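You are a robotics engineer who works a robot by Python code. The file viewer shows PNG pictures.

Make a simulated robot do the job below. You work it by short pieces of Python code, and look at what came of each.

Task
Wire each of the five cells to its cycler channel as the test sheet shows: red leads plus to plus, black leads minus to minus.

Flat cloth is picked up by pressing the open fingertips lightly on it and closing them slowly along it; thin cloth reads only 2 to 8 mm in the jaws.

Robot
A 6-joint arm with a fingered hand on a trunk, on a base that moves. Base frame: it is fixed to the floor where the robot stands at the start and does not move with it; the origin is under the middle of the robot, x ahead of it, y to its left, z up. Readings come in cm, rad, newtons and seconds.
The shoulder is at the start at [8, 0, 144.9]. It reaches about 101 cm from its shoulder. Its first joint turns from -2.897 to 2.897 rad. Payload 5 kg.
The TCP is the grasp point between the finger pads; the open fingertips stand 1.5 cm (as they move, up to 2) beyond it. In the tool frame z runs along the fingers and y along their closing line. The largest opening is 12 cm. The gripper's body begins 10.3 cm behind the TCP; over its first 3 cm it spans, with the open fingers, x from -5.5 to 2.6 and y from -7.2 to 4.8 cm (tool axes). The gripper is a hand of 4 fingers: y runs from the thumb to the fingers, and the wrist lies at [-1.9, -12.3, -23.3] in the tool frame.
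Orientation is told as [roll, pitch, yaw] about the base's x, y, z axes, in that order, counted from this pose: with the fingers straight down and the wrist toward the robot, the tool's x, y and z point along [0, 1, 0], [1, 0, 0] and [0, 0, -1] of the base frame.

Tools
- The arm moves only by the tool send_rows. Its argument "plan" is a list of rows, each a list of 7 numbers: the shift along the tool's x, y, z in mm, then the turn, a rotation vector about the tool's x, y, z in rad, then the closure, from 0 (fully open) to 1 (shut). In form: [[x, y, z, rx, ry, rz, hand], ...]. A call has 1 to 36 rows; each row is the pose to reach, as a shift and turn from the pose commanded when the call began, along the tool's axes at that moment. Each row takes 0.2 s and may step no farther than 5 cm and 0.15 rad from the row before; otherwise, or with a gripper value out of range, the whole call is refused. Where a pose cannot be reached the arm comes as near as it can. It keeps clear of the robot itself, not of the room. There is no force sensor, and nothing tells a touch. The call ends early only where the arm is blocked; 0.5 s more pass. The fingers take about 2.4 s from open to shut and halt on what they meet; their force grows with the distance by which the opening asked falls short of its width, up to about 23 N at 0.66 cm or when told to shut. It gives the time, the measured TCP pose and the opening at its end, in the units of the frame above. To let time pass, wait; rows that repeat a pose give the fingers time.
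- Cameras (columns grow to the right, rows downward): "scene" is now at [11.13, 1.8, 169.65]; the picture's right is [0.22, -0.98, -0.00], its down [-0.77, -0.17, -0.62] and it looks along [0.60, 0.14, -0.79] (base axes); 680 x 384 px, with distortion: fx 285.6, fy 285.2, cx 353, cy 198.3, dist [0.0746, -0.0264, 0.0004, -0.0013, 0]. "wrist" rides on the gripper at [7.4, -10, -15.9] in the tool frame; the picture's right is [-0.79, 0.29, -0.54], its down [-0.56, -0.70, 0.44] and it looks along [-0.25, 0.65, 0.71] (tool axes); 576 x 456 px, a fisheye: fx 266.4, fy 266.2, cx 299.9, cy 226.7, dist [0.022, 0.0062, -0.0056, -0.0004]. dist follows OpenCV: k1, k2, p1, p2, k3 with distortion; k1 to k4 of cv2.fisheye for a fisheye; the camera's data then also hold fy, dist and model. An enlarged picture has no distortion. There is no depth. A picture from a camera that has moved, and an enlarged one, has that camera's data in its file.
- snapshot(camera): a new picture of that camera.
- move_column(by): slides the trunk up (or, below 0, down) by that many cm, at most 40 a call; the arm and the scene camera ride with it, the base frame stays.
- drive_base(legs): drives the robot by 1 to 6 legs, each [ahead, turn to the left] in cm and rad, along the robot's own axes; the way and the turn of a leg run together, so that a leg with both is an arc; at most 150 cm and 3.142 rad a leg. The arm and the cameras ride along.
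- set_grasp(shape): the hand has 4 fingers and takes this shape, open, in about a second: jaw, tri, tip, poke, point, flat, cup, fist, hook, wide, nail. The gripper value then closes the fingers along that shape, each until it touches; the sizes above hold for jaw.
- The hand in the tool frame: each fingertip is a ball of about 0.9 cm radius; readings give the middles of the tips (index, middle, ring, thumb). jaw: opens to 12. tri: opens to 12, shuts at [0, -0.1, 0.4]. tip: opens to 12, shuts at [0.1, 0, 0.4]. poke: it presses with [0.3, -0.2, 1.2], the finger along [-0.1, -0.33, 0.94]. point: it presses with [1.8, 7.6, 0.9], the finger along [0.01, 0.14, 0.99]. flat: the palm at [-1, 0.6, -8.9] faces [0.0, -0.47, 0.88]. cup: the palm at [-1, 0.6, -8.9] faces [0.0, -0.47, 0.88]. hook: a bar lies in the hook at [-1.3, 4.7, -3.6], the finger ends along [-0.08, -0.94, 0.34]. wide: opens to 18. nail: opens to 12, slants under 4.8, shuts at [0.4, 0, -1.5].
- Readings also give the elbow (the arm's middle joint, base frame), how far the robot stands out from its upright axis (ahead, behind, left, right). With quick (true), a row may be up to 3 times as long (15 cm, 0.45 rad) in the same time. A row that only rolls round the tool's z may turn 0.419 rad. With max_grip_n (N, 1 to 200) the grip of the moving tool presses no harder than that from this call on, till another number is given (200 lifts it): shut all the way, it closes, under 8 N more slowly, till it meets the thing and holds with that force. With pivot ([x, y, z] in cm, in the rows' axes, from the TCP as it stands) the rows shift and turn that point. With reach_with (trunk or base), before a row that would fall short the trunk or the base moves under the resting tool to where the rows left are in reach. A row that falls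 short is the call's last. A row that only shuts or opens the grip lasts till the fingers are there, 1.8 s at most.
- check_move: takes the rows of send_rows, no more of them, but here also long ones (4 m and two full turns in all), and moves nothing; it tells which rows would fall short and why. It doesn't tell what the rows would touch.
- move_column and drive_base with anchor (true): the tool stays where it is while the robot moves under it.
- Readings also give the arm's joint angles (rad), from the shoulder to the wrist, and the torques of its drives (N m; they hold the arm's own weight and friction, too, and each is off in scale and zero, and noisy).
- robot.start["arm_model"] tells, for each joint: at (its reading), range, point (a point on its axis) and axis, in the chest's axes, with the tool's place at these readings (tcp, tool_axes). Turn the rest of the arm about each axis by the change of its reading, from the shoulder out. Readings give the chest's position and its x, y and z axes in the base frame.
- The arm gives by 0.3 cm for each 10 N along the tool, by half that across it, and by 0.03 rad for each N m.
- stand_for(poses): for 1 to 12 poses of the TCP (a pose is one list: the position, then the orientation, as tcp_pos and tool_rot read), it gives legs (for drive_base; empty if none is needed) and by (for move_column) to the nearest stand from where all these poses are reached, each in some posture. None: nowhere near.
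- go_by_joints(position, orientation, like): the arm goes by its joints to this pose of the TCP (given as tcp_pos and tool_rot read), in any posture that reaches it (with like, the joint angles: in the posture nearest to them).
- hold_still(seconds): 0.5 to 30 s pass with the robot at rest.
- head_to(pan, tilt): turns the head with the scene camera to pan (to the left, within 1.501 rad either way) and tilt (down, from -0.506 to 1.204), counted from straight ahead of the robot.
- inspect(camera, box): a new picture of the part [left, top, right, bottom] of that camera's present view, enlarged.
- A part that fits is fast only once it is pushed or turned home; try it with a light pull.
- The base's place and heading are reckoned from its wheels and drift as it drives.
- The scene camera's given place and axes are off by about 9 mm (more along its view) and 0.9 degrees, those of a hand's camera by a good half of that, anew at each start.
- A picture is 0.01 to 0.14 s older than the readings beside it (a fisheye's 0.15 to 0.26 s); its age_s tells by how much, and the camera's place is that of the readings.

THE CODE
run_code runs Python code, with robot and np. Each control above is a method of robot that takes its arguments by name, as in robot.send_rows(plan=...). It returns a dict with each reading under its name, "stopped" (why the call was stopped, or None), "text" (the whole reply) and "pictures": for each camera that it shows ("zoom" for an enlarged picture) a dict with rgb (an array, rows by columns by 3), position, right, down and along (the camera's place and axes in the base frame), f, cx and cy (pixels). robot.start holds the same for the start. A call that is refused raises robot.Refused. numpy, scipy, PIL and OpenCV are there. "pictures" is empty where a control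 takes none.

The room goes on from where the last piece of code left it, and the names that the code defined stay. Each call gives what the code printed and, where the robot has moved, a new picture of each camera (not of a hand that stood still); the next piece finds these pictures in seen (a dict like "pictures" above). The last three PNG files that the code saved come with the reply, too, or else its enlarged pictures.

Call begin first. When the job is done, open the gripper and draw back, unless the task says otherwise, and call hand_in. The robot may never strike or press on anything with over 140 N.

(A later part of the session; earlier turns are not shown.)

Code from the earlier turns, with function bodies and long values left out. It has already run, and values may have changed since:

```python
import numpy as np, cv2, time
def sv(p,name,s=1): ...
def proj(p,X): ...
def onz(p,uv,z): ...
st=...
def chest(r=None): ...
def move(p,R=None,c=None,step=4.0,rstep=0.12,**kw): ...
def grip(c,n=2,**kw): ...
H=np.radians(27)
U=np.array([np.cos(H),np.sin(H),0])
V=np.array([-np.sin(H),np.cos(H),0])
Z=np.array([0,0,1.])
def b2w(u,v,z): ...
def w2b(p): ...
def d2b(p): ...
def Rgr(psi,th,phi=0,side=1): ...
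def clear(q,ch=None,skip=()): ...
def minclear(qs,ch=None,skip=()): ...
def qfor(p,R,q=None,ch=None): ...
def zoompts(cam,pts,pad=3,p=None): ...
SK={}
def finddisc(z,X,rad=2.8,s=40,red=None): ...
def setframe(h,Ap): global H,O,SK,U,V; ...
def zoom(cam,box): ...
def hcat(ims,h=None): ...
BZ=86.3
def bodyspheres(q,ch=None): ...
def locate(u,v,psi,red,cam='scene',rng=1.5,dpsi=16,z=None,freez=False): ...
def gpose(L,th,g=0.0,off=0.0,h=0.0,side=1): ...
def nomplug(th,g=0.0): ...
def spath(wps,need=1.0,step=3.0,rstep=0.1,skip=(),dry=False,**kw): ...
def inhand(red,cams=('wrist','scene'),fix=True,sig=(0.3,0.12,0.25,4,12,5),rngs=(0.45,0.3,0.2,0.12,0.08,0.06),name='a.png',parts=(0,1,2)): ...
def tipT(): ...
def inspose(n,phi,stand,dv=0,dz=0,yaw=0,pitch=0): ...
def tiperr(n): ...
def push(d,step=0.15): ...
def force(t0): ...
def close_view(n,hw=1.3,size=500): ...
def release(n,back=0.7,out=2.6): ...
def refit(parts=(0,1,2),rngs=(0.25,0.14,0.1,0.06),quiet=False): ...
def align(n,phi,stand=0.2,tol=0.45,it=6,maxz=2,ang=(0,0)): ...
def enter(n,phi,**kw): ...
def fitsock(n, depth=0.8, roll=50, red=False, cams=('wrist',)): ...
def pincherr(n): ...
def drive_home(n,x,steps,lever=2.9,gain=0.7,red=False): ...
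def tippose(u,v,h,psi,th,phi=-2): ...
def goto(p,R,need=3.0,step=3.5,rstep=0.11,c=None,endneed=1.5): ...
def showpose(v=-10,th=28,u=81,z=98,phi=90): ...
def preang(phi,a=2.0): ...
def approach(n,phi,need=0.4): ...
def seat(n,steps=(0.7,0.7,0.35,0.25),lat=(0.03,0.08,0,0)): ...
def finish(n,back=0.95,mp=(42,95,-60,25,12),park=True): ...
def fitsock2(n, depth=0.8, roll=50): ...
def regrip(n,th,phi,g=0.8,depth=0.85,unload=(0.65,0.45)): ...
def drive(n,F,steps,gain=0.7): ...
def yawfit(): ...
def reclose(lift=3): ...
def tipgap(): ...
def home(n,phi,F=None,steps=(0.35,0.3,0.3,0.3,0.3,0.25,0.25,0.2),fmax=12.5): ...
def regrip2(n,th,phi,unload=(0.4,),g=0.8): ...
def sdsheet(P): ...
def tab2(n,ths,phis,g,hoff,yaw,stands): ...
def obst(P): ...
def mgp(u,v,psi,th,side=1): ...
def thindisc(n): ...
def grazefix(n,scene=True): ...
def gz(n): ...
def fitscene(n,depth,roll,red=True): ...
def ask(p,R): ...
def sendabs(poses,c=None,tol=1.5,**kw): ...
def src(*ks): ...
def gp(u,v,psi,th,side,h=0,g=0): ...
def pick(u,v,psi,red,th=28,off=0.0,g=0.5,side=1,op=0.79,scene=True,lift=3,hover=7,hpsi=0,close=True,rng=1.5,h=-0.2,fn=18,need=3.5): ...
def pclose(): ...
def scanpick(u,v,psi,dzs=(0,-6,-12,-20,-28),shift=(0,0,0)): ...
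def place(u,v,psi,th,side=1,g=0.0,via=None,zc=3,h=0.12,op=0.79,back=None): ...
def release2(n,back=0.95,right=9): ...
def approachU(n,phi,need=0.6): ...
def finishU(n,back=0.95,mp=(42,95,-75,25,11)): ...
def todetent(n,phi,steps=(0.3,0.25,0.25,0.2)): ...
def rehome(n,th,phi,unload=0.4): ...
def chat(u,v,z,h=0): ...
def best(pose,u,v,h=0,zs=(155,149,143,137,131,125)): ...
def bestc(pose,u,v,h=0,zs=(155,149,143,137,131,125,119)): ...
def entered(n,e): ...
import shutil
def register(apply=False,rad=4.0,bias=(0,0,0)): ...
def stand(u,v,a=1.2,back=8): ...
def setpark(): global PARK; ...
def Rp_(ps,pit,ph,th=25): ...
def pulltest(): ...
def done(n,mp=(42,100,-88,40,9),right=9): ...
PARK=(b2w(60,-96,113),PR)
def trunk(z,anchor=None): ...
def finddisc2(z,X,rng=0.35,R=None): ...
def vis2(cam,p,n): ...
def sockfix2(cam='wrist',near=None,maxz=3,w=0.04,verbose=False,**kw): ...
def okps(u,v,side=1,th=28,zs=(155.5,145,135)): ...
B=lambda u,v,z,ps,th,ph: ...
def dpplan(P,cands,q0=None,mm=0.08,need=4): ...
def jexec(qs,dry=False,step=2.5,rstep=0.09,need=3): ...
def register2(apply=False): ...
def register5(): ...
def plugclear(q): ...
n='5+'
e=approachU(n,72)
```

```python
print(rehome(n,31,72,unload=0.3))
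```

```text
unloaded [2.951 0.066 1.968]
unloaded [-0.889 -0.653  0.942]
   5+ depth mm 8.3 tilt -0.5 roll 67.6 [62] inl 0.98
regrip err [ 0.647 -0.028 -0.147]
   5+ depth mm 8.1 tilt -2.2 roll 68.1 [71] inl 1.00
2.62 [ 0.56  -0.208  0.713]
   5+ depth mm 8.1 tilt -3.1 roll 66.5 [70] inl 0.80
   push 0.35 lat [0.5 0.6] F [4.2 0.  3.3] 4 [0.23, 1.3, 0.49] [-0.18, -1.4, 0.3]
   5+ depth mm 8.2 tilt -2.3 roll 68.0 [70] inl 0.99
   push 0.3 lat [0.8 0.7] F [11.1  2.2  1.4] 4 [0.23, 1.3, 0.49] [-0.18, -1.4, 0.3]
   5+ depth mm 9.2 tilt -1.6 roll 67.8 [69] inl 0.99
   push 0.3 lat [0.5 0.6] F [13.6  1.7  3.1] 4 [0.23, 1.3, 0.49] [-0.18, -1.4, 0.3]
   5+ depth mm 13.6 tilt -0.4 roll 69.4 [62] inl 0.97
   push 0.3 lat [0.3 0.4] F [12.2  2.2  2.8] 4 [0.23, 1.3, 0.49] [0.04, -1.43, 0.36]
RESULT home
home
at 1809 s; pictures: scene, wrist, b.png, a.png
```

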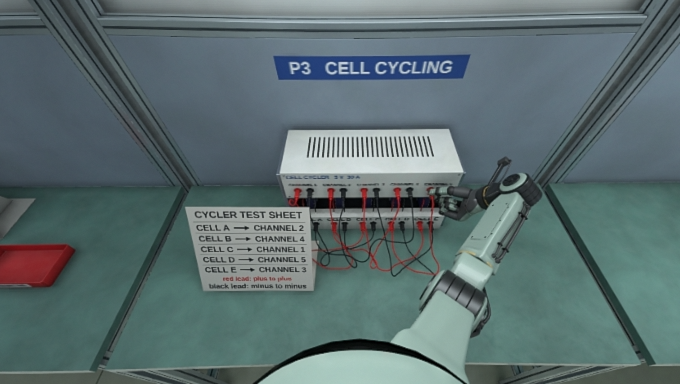

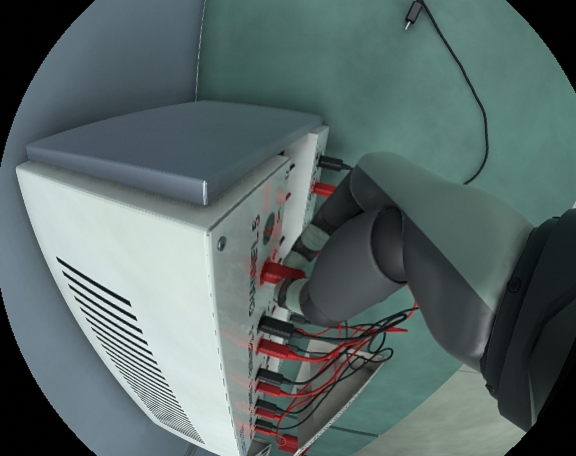

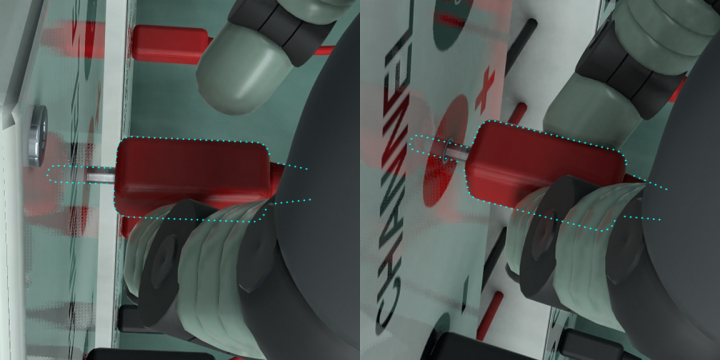

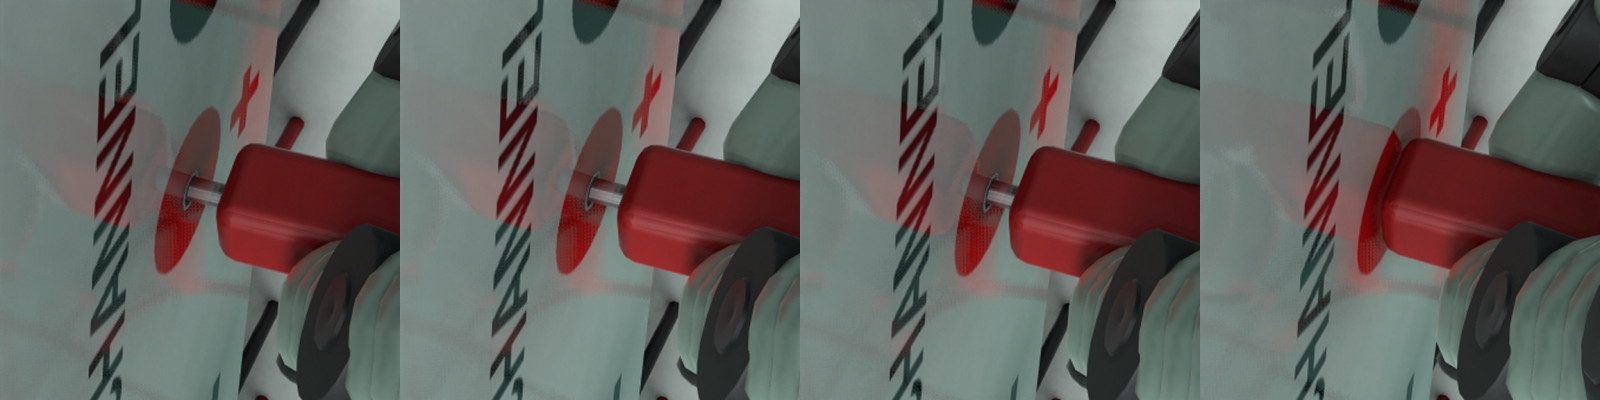

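```python
push(0.2); print(force(st.t0)); done(n,mp=(45,100,-80,5,12))
```

```text
[15.913  2.837  1.685]
push to pull N [15.9, 4.1, 0.0, -1.9, -3.6]
at 1821 s; pictures: scene, wrist, a.png, b.png
```

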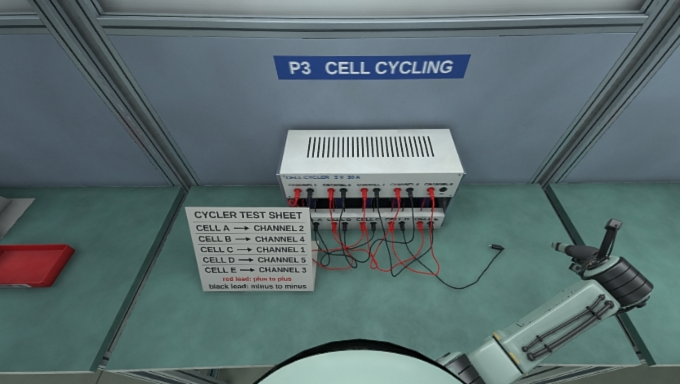

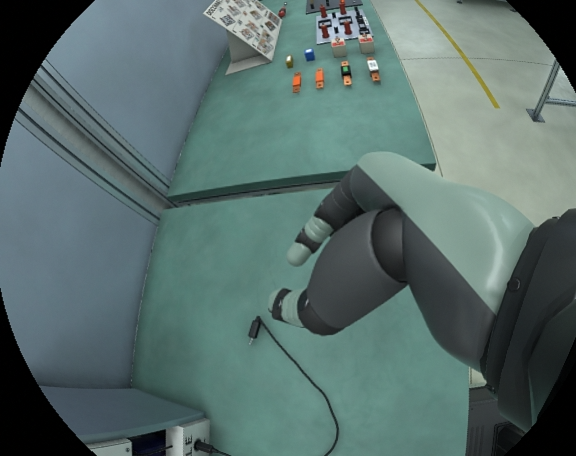

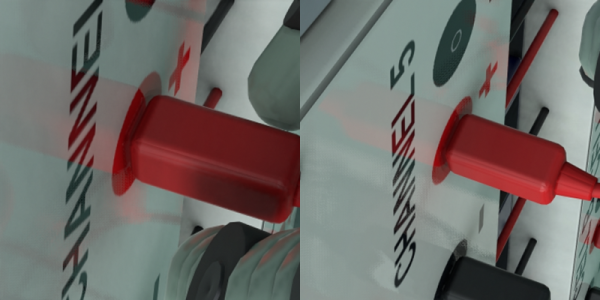

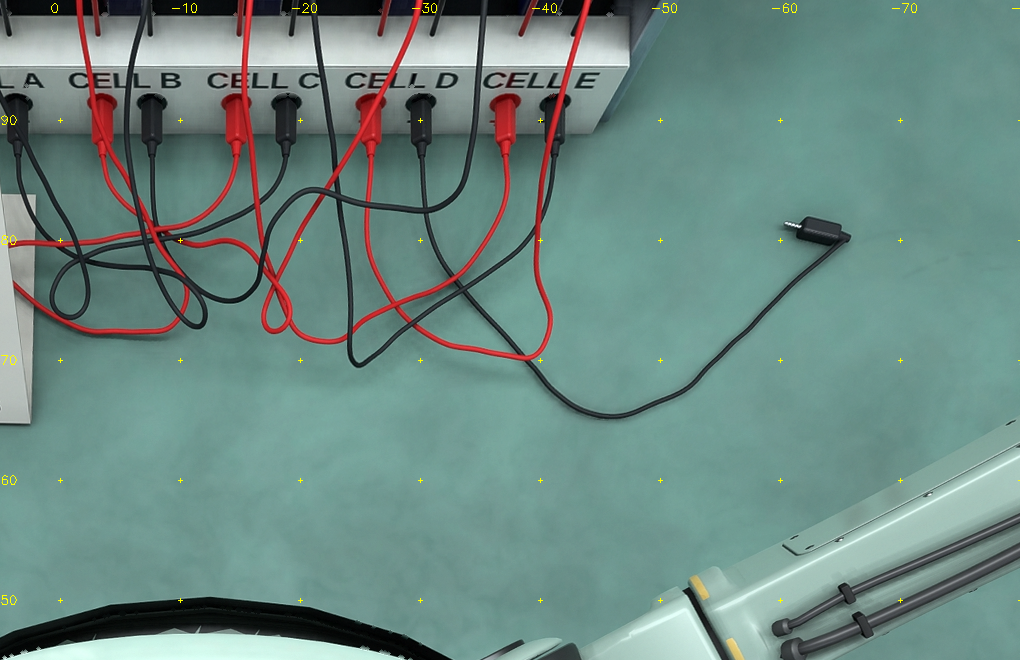

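```python
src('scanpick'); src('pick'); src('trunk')
L=locate(80.7,-63.1,80,False); print(L['u'],L['v'],L['psi'],L['inl']); sv(L['im'],'a.png')
scanpick(L['u'],L['v'],L['psi'],(0,-6,-12,-18,-24))
```

```text
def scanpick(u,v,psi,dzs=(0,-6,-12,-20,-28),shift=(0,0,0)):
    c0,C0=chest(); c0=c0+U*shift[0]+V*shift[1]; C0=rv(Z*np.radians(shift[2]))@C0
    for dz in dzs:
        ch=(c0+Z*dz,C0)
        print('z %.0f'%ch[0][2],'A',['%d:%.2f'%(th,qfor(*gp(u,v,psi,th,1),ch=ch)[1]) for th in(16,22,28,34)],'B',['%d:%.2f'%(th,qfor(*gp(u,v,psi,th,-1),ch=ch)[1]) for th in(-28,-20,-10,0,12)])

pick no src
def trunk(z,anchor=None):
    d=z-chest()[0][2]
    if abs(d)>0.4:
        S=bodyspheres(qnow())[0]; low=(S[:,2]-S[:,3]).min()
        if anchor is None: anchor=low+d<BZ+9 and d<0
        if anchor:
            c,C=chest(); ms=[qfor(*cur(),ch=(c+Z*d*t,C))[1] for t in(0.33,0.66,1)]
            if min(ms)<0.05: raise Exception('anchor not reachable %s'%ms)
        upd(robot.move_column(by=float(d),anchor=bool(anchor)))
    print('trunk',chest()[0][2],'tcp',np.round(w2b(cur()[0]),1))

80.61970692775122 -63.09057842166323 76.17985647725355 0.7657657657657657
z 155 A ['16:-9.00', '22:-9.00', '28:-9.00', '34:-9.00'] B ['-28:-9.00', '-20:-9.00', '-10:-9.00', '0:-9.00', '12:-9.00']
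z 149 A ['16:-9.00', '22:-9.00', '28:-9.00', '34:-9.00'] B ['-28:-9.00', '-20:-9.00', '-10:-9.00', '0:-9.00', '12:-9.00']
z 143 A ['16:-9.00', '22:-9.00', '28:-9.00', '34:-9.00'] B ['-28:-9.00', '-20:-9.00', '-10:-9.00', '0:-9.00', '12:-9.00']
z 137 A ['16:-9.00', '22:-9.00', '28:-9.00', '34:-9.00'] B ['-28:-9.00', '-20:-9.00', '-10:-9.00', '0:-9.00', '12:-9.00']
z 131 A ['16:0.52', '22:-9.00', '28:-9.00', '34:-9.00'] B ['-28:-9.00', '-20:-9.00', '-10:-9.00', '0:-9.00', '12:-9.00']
at 1821 s; pictures: a.png
```

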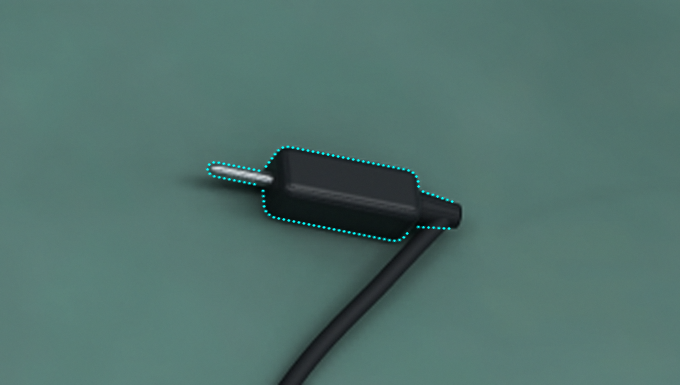

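```python
scanpick(L['u'],L['v'],L['psi'],(-28,-32,-36,-40))
for sh in [(0,-6,0),(0,-12,0),(0,-18,0),(0,0,-15),(0,0,-25)]:
    print(sh); scanpick(L['u'],L['v'],L['psi'],(0,-10,-20,-28),shift=sh)
print(st.r['trunk travel left (down, up)'], st.r['stands out'], st.r['robot x, y, heading'], w2b(chest()[0]))
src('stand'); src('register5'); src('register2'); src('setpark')
```

```text
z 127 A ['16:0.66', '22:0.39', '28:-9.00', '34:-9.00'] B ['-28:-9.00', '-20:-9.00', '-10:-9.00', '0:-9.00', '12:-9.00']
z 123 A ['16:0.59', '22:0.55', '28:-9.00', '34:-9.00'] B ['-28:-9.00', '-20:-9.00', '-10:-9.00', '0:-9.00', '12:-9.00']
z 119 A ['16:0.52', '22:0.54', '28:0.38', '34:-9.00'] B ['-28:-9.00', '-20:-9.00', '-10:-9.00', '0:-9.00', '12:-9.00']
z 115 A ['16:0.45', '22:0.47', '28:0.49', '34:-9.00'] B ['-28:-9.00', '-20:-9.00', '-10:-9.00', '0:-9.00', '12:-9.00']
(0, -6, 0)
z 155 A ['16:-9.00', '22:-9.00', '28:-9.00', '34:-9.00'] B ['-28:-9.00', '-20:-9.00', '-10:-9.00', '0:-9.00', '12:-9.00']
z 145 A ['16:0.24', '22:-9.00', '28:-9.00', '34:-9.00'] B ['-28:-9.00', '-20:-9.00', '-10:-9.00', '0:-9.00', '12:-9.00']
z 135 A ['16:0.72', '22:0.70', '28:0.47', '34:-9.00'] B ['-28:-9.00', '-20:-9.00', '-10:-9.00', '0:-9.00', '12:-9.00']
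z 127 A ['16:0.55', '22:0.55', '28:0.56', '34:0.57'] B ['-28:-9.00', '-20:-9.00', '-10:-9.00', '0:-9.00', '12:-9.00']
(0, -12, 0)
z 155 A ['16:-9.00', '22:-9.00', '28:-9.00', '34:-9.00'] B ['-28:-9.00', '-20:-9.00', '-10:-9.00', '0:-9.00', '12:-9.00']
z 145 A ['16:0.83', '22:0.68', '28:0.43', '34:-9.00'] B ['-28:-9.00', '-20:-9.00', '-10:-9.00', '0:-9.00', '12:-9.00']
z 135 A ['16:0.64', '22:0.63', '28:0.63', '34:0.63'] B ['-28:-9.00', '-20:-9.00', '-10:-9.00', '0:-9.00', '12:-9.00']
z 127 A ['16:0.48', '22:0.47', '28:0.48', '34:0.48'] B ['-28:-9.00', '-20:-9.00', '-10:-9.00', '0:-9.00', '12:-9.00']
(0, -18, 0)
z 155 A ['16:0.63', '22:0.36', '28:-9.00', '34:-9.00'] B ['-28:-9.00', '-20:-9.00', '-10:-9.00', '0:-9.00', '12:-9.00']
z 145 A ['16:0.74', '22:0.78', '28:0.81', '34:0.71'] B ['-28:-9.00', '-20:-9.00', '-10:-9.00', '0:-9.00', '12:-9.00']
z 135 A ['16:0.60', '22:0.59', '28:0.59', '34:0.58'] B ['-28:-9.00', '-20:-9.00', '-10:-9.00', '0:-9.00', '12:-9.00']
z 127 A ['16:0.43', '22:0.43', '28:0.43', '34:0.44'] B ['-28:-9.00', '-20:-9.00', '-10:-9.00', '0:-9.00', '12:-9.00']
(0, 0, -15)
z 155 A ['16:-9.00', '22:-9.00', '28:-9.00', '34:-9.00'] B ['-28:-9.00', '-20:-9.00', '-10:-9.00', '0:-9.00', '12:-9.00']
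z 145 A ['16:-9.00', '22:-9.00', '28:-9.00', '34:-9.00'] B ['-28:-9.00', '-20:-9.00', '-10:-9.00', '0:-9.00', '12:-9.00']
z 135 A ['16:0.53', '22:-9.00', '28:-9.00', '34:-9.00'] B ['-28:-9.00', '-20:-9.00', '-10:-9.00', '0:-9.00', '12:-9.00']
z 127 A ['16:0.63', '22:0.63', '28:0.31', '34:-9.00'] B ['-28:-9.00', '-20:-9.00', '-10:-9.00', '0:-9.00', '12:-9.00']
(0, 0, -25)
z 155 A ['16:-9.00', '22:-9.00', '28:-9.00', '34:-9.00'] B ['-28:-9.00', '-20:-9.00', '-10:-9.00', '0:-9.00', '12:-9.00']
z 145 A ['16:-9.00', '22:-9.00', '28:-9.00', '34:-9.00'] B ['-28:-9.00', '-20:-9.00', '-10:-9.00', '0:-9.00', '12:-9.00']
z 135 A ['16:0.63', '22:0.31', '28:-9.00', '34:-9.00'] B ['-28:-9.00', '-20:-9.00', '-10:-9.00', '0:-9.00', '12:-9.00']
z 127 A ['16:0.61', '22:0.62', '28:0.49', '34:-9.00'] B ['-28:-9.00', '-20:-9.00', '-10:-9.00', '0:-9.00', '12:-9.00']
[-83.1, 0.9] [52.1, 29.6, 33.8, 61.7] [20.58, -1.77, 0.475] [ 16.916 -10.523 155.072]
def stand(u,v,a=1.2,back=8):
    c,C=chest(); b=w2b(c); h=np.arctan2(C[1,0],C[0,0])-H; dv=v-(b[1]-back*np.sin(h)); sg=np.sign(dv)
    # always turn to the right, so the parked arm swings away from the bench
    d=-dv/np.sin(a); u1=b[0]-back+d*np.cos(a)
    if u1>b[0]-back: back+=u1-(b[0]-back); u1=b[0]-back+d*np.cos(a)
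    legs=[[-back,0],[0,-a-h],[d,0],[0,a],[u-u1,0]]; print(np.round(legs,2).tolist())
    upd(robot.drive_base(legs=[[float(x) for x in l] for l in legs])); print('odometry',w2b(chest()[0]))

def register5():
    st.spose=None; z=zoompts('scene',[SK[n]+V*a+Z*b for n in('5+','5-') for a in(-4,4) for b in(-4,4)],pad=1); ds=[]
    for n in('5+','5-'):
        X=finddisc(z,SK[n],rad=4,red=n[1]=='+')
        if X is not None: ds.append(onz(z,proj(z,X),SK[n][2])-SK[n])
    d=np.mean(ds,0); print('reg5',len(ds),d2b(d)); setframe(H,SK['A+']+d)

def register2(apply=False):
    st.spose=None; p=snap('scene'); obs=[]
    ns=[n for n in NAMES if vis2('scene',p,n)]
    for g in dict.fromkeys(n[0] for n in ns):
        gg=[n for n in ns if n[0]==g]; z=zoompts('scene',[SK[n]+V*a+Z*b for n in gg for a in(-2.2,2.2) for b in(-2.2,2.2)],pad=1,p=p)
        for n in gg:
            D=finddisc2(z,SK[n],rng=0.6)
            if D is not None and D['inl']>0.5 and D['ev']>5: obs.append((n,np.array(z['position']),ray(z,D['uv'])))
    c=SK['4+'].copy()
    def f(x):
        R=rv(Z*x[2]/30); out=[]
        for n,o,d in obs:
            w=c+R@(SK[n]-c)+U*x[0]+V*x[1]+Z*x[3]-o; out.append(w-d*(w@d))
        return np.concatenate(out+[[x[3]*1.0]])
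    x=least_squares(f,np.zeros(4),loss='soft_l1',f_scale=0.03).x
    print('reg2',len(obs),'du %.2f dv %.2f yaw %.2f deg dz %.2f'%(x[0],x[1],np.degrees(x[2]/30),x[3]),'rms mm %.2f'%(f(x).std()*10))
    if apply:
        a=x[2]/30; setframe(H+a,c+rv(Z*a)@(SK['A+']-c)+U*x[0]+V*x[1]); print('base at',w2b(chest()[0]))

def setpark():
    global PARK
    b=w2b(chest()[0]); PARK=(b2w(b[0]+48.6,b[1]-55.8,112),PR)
at 1821 s; pictures: none, as the robot has not moved
```

```python
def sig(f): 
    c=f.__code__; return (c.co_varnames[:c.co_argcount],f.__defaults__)
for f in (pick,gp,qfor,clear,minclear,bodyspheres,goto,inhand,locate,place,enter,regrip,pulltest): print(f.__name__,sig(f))
import dis
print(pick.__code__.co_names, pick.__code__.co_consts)
c0,C0=chest()
for z in (121,119,117,115):
  for th in (24,26,28):
    ch=(c0+Z*(z-c0[2]),C0); q,m=qfor(*gp(L['u'],L['v'],L['psi'],th,1),ch=ch)[:2]
    print(z,th,round(m,2),None if q is None else np.round(q,2))
```

```text
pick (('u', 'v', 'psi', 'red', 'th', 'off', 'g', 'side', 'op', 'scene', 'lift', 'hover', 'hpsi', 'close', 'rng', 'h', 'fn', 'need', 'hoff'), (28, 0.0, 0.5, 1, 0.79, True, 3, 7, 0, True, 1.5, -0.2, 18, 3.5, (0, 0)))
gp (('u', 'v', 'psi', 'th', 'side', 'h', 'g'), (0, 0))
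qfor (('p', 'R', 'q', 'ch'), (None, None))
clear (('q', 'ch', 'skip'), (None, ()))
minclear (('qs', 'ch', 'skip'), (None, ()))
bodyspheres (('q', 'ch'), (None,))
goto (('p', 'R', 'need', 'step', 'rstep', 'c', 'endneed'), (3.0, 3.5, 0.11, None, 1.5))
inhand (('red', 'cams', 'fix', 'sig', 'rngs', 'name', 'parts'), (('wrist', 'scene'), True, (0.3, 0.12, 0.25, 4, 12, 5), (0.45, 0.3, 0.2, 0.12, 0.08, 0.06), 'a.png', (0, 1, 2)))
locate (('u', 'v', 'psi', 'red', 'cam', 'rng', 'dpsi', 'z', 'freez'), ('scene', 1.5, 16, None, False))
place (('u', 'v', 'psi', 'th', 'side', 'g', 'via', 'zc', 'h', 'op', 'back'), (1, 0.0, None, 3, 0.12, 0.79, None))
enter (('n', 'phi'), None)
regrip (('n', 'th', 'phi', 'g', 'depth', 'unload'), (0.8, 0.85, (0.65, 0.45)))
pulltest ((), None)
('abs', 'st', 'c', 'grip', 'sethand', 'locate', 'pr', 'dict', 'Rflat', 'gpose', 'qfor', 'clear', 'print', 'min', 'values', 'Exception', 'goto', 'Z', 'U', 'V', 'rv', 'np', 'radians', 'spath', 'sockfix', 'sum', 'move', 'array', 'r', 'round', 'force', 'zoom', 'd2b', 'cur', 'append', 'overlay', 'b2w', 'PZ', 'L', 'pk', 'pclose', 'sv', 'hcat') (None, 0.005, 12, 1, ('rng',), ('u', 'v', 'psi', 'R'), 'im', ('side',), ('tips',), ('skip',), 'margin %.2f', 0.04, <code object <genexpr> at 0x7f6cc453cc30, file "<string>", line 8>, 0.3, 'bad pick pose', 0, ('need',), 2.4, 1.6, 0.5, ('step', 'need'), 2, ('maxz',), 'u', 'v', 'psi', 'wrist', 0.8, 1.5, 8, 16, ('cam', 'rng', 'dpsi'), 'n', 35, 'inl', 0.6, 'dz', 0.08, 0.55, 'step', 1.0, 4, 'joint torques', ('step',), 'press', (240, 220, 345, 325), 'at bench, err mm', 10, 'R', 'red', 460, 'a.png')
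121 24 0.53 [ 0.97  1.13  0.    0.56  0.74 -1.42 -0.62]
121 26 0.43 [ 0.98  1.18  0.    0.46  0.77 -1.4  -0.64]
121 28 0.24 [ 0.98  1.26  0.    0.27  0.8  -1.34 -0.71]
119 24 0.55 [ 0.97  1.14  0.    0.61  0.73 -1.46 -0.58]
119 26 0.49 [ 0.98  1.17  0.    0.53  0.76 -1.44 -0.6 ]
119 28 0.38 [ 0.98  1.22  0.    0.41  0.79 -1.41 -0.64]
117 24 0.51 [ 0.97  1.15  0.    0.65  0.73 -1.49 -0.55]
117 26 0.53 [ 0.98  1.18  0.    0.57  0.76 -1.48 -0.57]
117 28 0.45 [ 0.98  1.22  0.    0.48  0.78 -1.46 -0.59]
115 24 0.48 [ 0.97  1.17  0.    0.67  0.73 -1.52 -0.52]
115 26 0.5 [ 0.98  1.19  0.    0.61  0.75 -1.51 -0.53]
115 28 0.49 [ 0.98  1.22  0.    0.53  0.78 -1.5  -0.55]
at 1821 s; pictures: none, as the robot has not moved
```

```python
ch=(c0+Z*(118-c0[2]),C0); q,m=qfor(*gp(L['u'],L['v'],L['psi'],26,1),ch=ch)[:2]
print(clear(q,ch=ch,skip=('tips',)))
print('park',w2b(PARK[0]))
# intermediate pose for anchored trunk change
for pose_ in [PARK, gp(70,-58,30,26,1,18), gp(68,-55,20,26,1,15), gp(70,-55,45,26,1,16)]:
    print([round(qfor(*pose_,ch=(c0+Z*(z-c0[2]),C0))[1],2) for z in (155,146,137,128,118)])
    q=qfor(*pose_,ch=ch)[0]
    if q is not None: print(clear(q,ch=ch))
```

```text
{'bench': (2.7, 'ring'), 'cycler': (18.5, 'index'), 'wall': (26.3, 'index'), 'sheet': (40.4, 'upper'), 'strut': (45.1, 'upper')}
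park [ 65.911 -66.236 112.   ]
[np.float64(0.66), np.float64(0.48), np.float64(0.28), np.float64(0.11), np.float64(-0.04)]
{'bench': (6.7, 'upper'), 'cycler': (28.7, 'tips'), 'wall': (44.1, 'tips'), 'sheet': (40.6, 'upper'), 'strut': (45.1, 'upper')}
[np.float64(0.58), np.float64(0.61), np.float64(0.4), np.float64(0.21), np.float64(0.03)]
{'bench': (2.1, 'upper'), 'cycler': (22.4, 'tips'), 'wall': (39.4, 'tips'), 'sheet': (37.5, 'upper'), 'strut': (42.5, 'upper')}
[np.float64(0.44), np.float64(0.51), np.float64(0.43), np.float64(0.2), np.float64(-0.02)]
{'bench': (-2.0, 'upper'), 'cycler': (22.5, 'tips'), 'wall': (41.9, 'tips'), 'sheet': (34.9, 'upper'), 'strut': (40.2, 'upper')}
[np.float64(0.6), np.float64(0.57), np.float64(0.37), np.float64(0.19), np.float64(0.03)]
{'bench': (1.1, 'upper'), 'cycler': (20.3, 'tips'), 'wall': (38.6, 'tips'), 'sheet': (37.7, 'upper'), 'strut': (42.7, 'upper')}
at 1821 s; pictures: none, as the robot has not moved
```

```python
keep=st.pl
st.pl=(np.array([0.42,-0.27,1.14]),nomplug(26.5,0.5)[1])
for du,dv in [(0,0),(0,-10),(0,-14),(0,-18),(2,-14),(-3,-14)]:
    out=[]
    for z in (155,148,142):
        ch=(c0+U*du+V*dv+Z*(z-c0[2]),C0)
        ms=[qfor(*p_,ch=ch)[1] for p_ in (gp(L['u'],L['v'],L['psi'],28,1),showpose(-42,28,81.5,115.5),inspose('5-',72,0.7),inspose('5-',72,-1.4))]
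        out.append((z,np.round(ms,2).tolist()))
    print(du,dv,out)
ch=(c0+V*-15,C0); q=qfor(*inspose('5-',72,-1.4),ch=ch)[0]; print(clear(q,ch=ch))
```

```text
0 0 [(155, [-9.0, 0.14, 0.29, 0.36]), (148, [-9.0, 0.01, 0.14, 0.2]), (142, [-9.0, -0.07, 0.04, 0.09])]
0 -10 [(155, [-9.0, 0.09, 0.23, 0.27]), (148, [-9.0, -0.01, 0.09, 0.13]), (142, [0.46, -0.08, -0.01, 0.03])]
0 -14 [(155, [-9.0, 0.1, 0.23, 0.26]), (148, [0.37, 0.0, 0.09, 0.13]), (142, [0.77, -0.07, -0.02, 0.02])]
0 -18 [(155, [-9.0, 0.12, 0.23, 0.27]), (148, [0.73, 0.02, 0.1, 0.13]), (142, [0.73, -0.05, -0.01, 0.02])]
2 -14 [(155, [-9.0, 0.06, 0.19, 0.23]), (148, [0.56, -0.03, 0.06, 0.09]), (142, [0.72, -0.1, -0.05, -0.01])]
-3 -14 [(155, [-9.0, 0.15, 0.28, 0.33]), (148, [-9.0, 0.05, 0.14, 0.18]), (142, [0.61, -0.02, 0.04, 0.08])]
{'bench': (19.4, 'ring'), 'cycler': (1.4, 'tips'), 'wall': (23.9, 'tips'), 'sheet': (41.6, 'tips'), 'strut': (49.1, 'tips')}
at 1821 s; pictures: none, as the robot has not moved
```

```python
stand(15.5,-28.5)
def register5m():
    st.spose=None; n='5-'; z=zoompts('scene',[SK[n]+V*a+Z*b for a in(-5,5) for b in(-4,4)],pad=1)
    X=finddisc(z,SK[n],rad=4,red=False); d=onz(z,proj(z,X),SK[n][2])-SK[n]; print('reg5m',d2b(d))
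    im=z['rgb'].copy(); 
    for P,col in((X,(0,255,255)),(SK[n],(255,255,0))):
        uv=proj(z,P); cv2.circle(im,(int(uv[0]),int(uv[1])),5,col,1)
    sv(im,'a.png'); return d
d=register5m()
```

```text
[[-15.03, 0.0], [0.0, -1.19], [19.39, 0.0], [0.0, 1.2], [6.58, 0.0]]
odometry [ 15.411 -27.852 155.042]
reg5m [0.311 0.812 0.   ]
at 1832 s; pictures: scene, wrist, a.png
```

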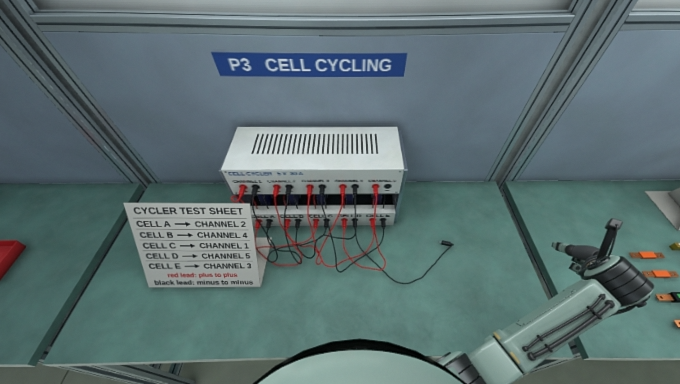

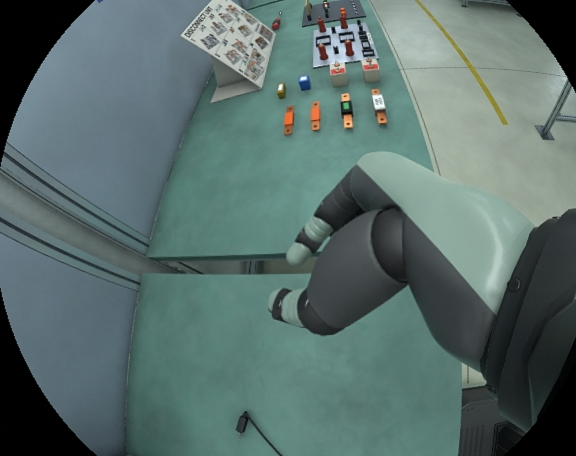

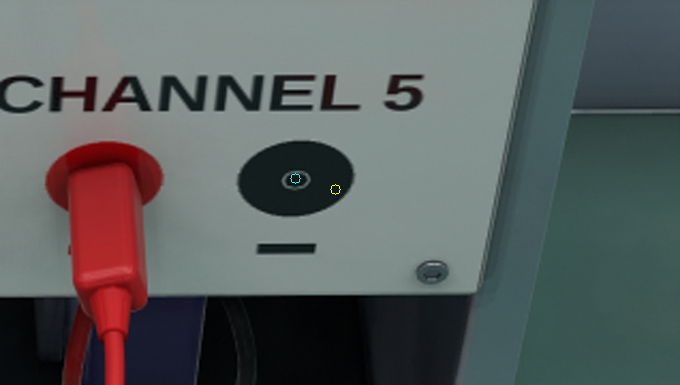

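```python
setframe(H,SK['A+']+d); register2(True); register2(True); setpark()
L=locate(80.6,-63.1,76,False); print(L['u'],L['v'],L['psi'],L['inl']); sv(L['im'],'a.png')
scanpick(L['u'],L['v'],L['psi'],(0,-6,-9,-12,-15))
c0,C0=chest()
for z in (155,146,143):
    ch=(c0+Z*(z-c0[2]),C0); print(z,[round(qfor(*p_,ch=ch)[1],2) for p_ in (PARK,gp(L['u'],L['v'],L['psi'],28,1,7),gp(72,-56,40,28,1,12),showpose(-42,28,81.5,115.5),inspose('5-',72,0.7))])
```

```text
reg2 20 du -0.25 dv 0.04 yaw 0.38 deg dz 0.18 rms mm 0.24
base at [ 15.325 -28.222 155.042]
reg2 20 du 0.00 dv 0.00 yaw -0.00 deg dz 0.18 rms mm 0.24
base at [ 15.322 -28.226 155.042]
80.65313564337956 -63.09318711605212 76.17304044760391 0.7798165137614679
z 155 A ['16:0.47', '22:-9.00', '28:-9.00', '34:-9.00'] B ['-28:-9.00', '-20:-9.00', '-10:-9.00', '0:-9.00', '12:-9.00']
z 149 A ['16:0.80', '22:0.73', '28:0.53', '34:-9.00'] B ['-28:-9.00', '-20:-9.00', '-10:-9.00', '0:-9.00', '12:-9.00']
z 146 A ['16:0.78', '22:0.83', '28:0.73', '34:0.51'] B ['-28:-9.00', '-20:-9.00', '-10:-9.00', '0:-9.00', '12:-9.00']
z 143 A ['16:0.78', '22:0.81', '28:0.80', '34:0.71'] B ['-28:-9.00', '-20:-9.00', '-10:-9.00', '0:-9.00', '12:-9.00']
z 140 A ['16:0.75', '22:0.73', '28:0.73', '34:0.72'] B ['-28:-9.00', '-20:-9.00', '-10:-9.00', '0:-9.00', '12:-9.00']
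155 [np.float64(0.65), np.float64(0.61), np.float64(0.3), np.float64(0.14), np.float64(0.26)]
146 [np.float64(0.48), np.float64(0.7), np.float64(0.35), np.float64(0.02), np.float64(0.08)]
143 [np.float64(0.41), np.float64(0.64), np.float64(0.38), np.float64(-0.02), np.float64(0.03)]
at 1832 s; pictures: a.png
```

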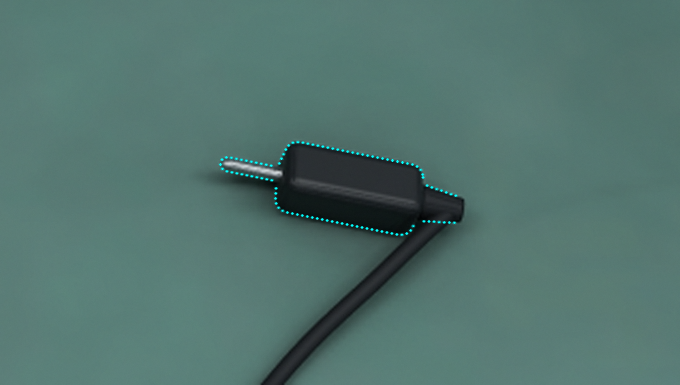

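```python
trunk(146)
pick(L['u'],L['v'],L['psi'],False,th=28,g=0.3,off=0.4,close=False,h=0.45)
print(st.r['fingertips'])
```

```text
trunk 146.29 tcp [ 64.6 -84.1 103.1]
plug u 80.66 v -63.08 psi 76.1 dz -0.00 sc 0.89 [105] inl 0.72
margin 0.68 {'bench': (2.5, 'ring'), 'cycler': (18.9, 'index'), 'wall': (26.0, 'index'), 'sheet': (53.9, 'upper'), 'strut': (60.8, 'upper')}
plug u 80.66 v -63.15 psi 77.4 dz -0.00 sc 0.32 [29] inl 1.00
plug u 80.51 v -63.02 psi 76.1 dz -0.00 sc 0.58 [64] inl 0.85
press [-0.6 -0.8  0.9]
at bench, err mm [ 1.098 -0.288 -0.395]
[[0.23, 2.17, 0.48], [-1.21, -0.47, -5.58], [-3.29, -0.78, -6.6], [0.04, -2.26, 0.33]]
at 1840 s; pictures: scene, wrist, a.png
```

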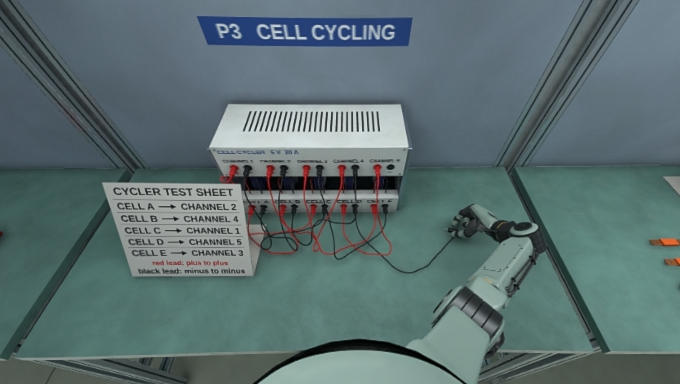

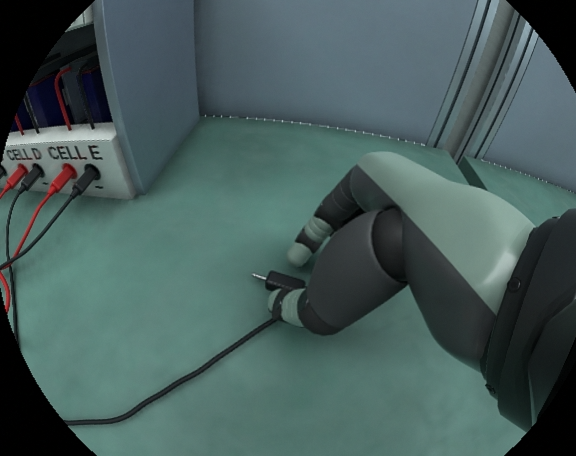

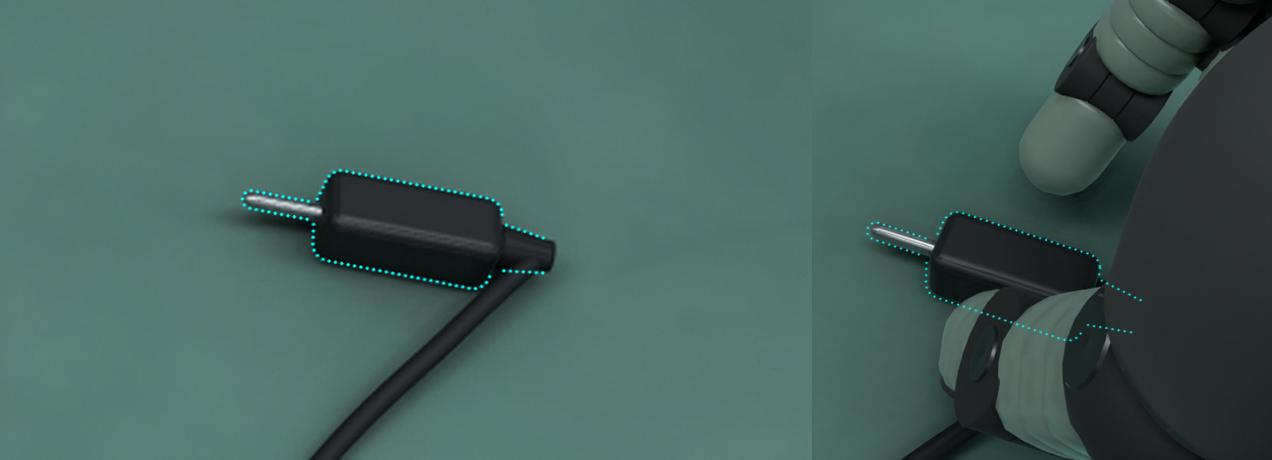

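```python
L=st.L
move(*gpose(L,28,0.3,0.35,0.05),step=0.3); print(force(st.t0))
z=zoompts('scene',[b2w(L['u']+a,L['v']+b,BZ+1) for a in(-4,4) for b in(-4,4)],pad=1)
sv(hcat([z['rgb'],zoom('wrist',[220,220,360,360])['rgb']],500),'a.png')
```

```text
[ 0.24   0.801 -0.849]
at 1841 s; pictures: scene, wrist, a.png
```

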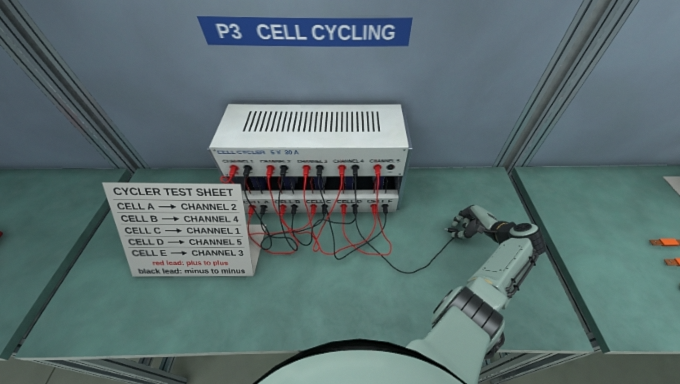

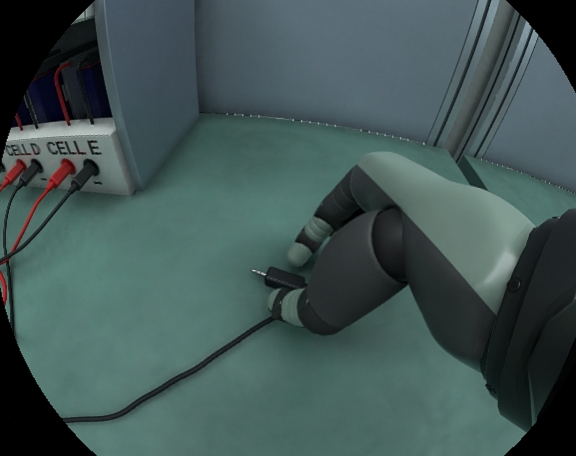

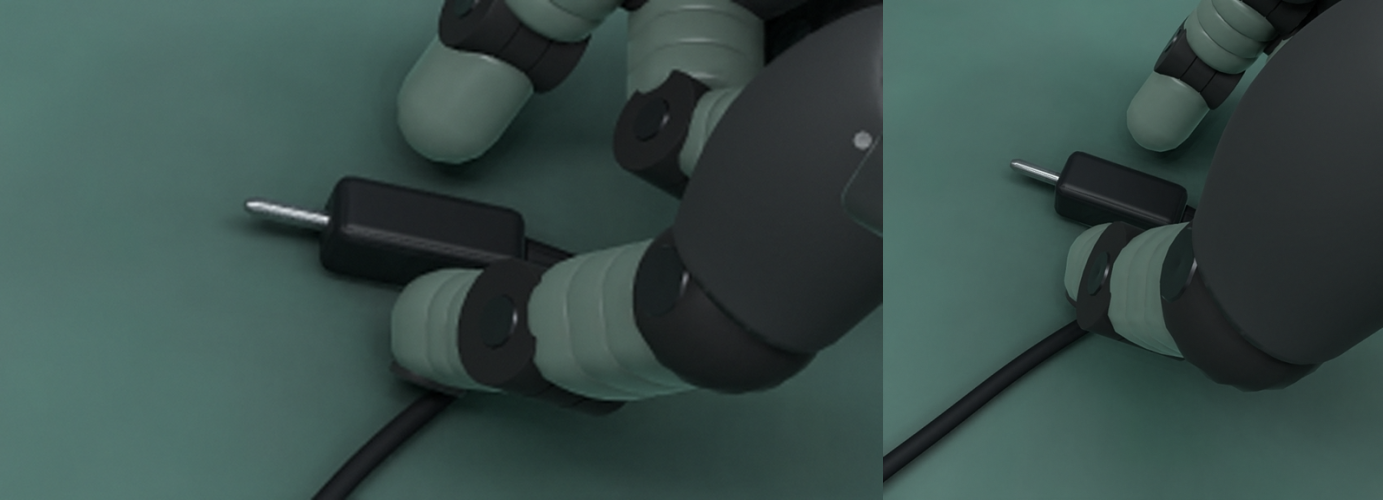

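```python
grip(0.85); print(st.r['fingertips'])
move(*gpose(L,28,0.3,0.08,-0.05),step=0.3); print(force(st.t0))
move(*gpose(L,28,0.3,0.05,-0.2),step=0.3); print(force(st.t0))
z=zoompts('scene',[b2w(L['u']+a,L['v']+b,BZ+1) for a in(-4,4) for b in(-4,4)],pad=1)
sv(hcat([z['rgb'],zoom('wrist',[220,220,360,360])['rgb']],500),'a.png'); print(st.pk)
```

```text
[[0.22, 1.84, 0.51], [-1.21, -0.47, -5.58], [-3.29, -0.78, -6.6], [0.09, -1.84, 0.44]]
[-0.964  0.156 -0.636]
[-0.114  0.446 -4.056]
(28, 0.3, 1, 18, 3)
at 1843 s; pictures: scene, wrist, a.png
```

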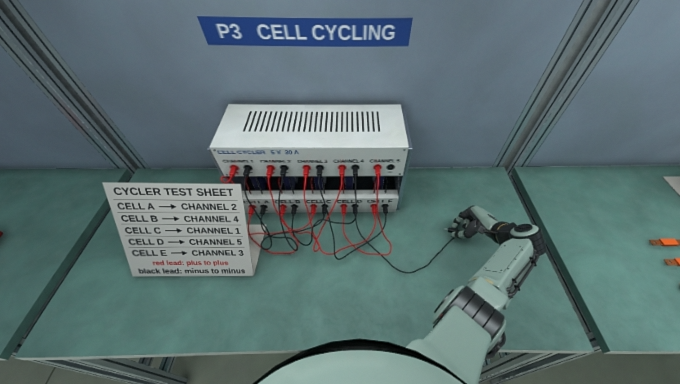

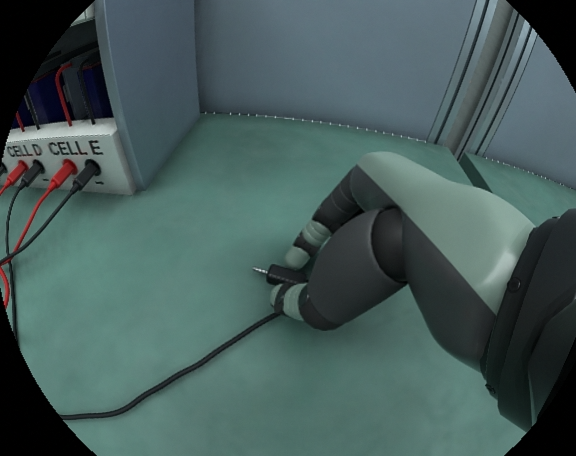

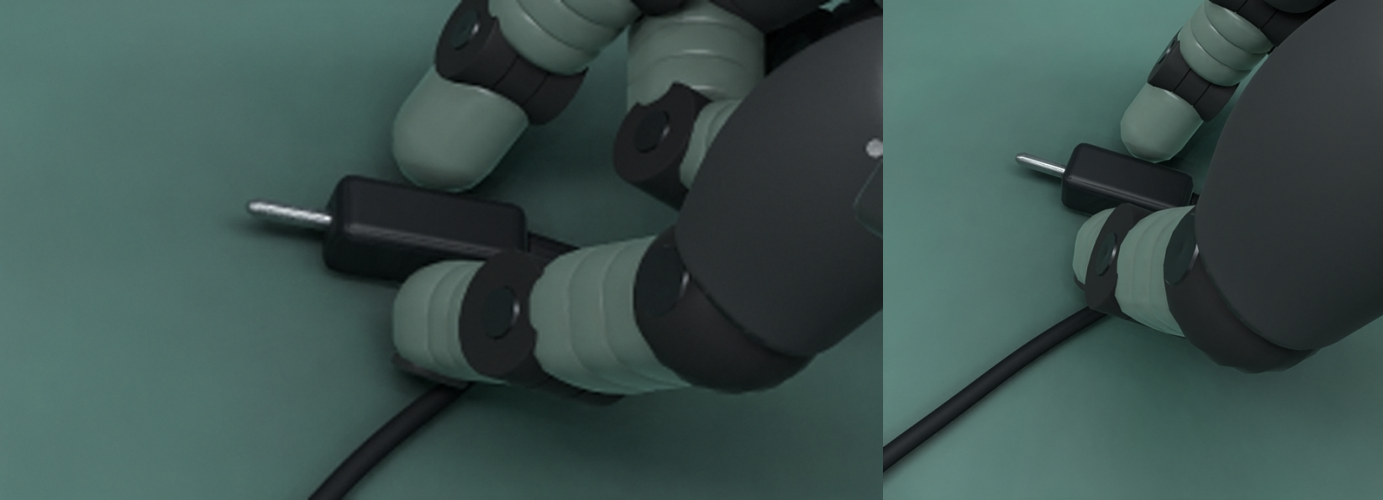

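```python
im=pclose(); print(tipgap())
z=zoompts('scene',[b2w(L['u']+a,L['v']+b,BZ+4) for a in(-4,4) for b in(-4,4)],pad=1)
sv(hcat([z['rgb'],im],500),'a.png')
```

```text
gap 0.43 0.31 [0.2, 1.15, 0.57] [-0.12, -1.58, 0.41]
yaw in pinch -13.0 score 55 c [-0.002 -0.442  0.919]
2.73
at 1846 s; pictures: scene, wrist, a.png
```

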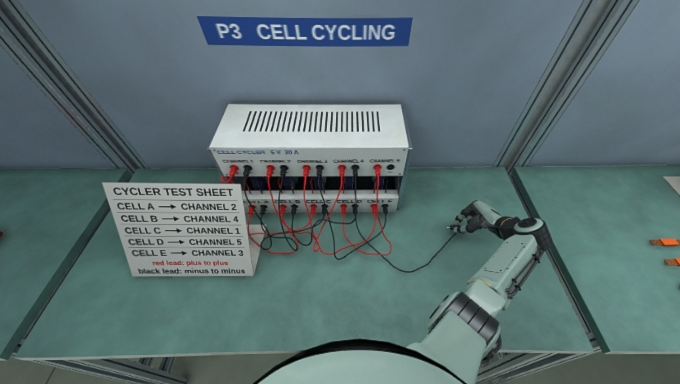

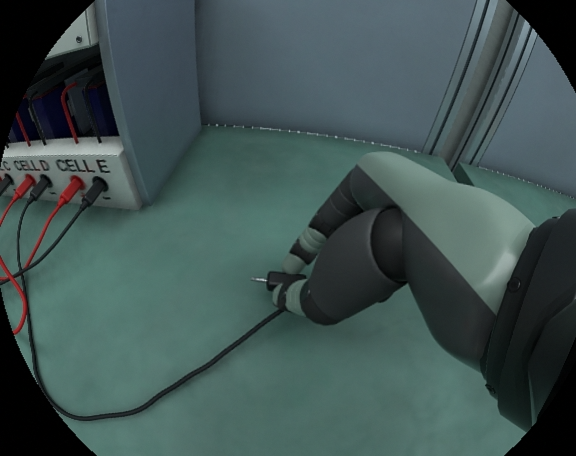

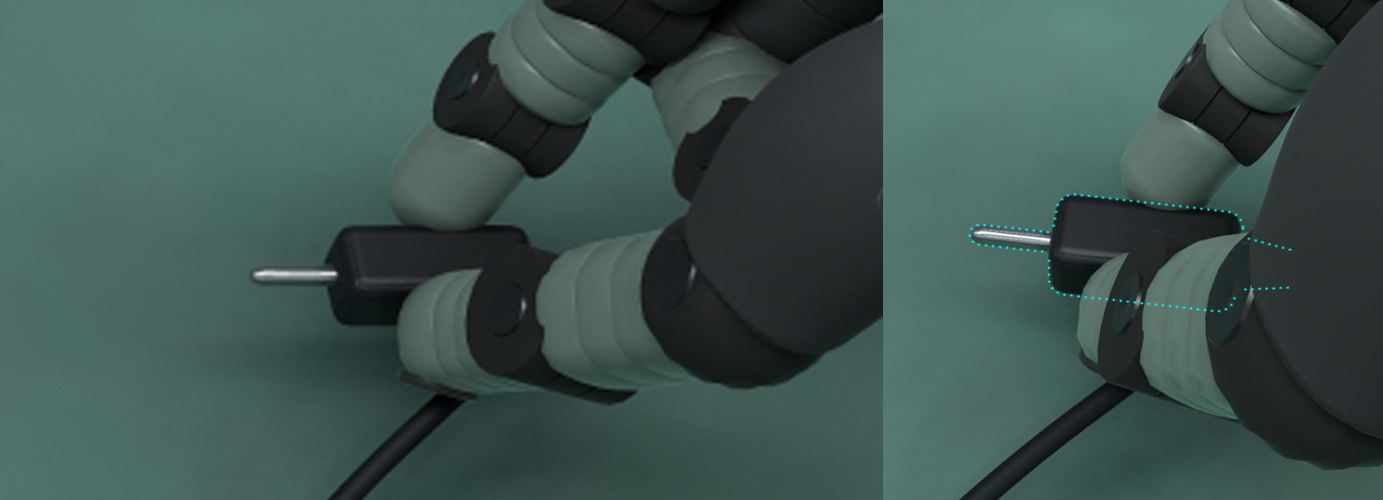

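```python
wps=[gp(76,-58,45,28,1,4),gp(74,-52,20,28,1,5)]
spath(wps,dry=True); spath(wps); print(tipgap(),st.r['fingertips'][0],st.r['fingertips'][3])
trunk(155,anchor=True); print(tipgap(),st.r['fingertips'][0],st.r['fingertips'][3])
yawfit(); sv(st.yim,'a.png')
wps=[(b2w(75,-46,104),Rgr(0,28,50)),showpose(-42,28,81.5,115)]
spath(wps,dry=True)
```

```text
11 (np.float64(0.23967180977981684), np.float64(0.18957797174424684)) {'bench': (3.1, 'tips', 0), 'cycler': (15.8, 'tips', 10), 'wall': (27.8, 'index', 0), 'sheet': (42.3, 'cam', 10), 'strut': (49.3, 'cam', 10)}
2.72 [0.15, 1.1, 0.63] [-0.21, -1.62, 0.34]
trunk 154.85 tcp [ 73.8 -52.   92.5]
2.6900000000000004 [0.15, 1.1, 0.63] [-0.08, -1.59, 0.39]
yaw in pinch -11.8 score 80 c [-0.001 -0.433  0.972]
17 (np.float64(0.14339164966710927), np.float64(0.1185135675678467)) {'bench': (6.0, 'tips', 0), 'cycler': (6.4, 'tips', 16), 'wall': (28.9, 'tips', 16), 'sheet': (42.8, 'tips', 16), 'strut': (50.2, 'tips', 16)}
at 1850 s; pictures: scene, wrist, a.png
```

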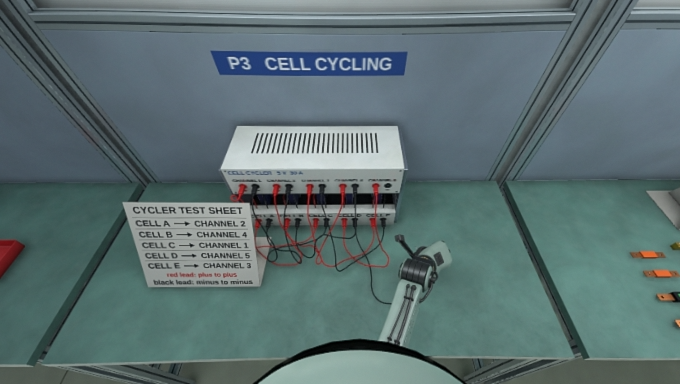

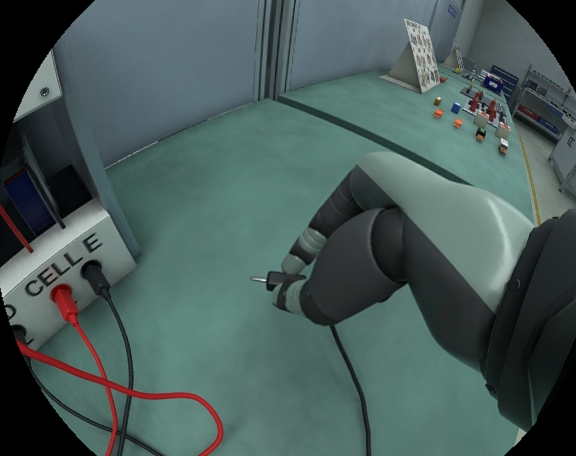

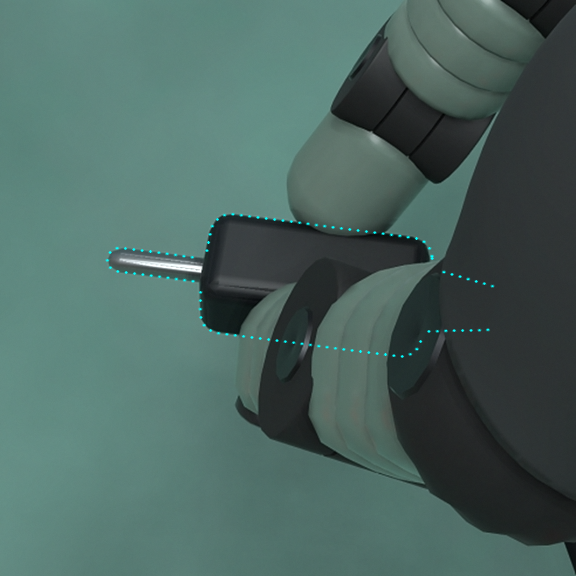

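```python
spath(wps); print(tipgap(),st.r['fingertips'][0],st.r['fingertips'][3])
inhand(False,sig=(0.3,0.15,0.3,4,12,8),name='b.png')
```

```text
2.6900000000000004 [0.15, 1.1, 0.63] [-0.08, -1.59, 0.39]
fix [(6, [-1.7, 0.9, 0.7], 0.03), (6, [0.5, 0.6, -1.3], 0.02)]
inhand c [-0.011 -0.379  1.081] th 29.3 yaw -11.3 roll -0.9 tip [ 2.546 -0.966  2.515] [90, 83] inl 0.78
at 1854 s; pictures: scene, wrist, b.png
```

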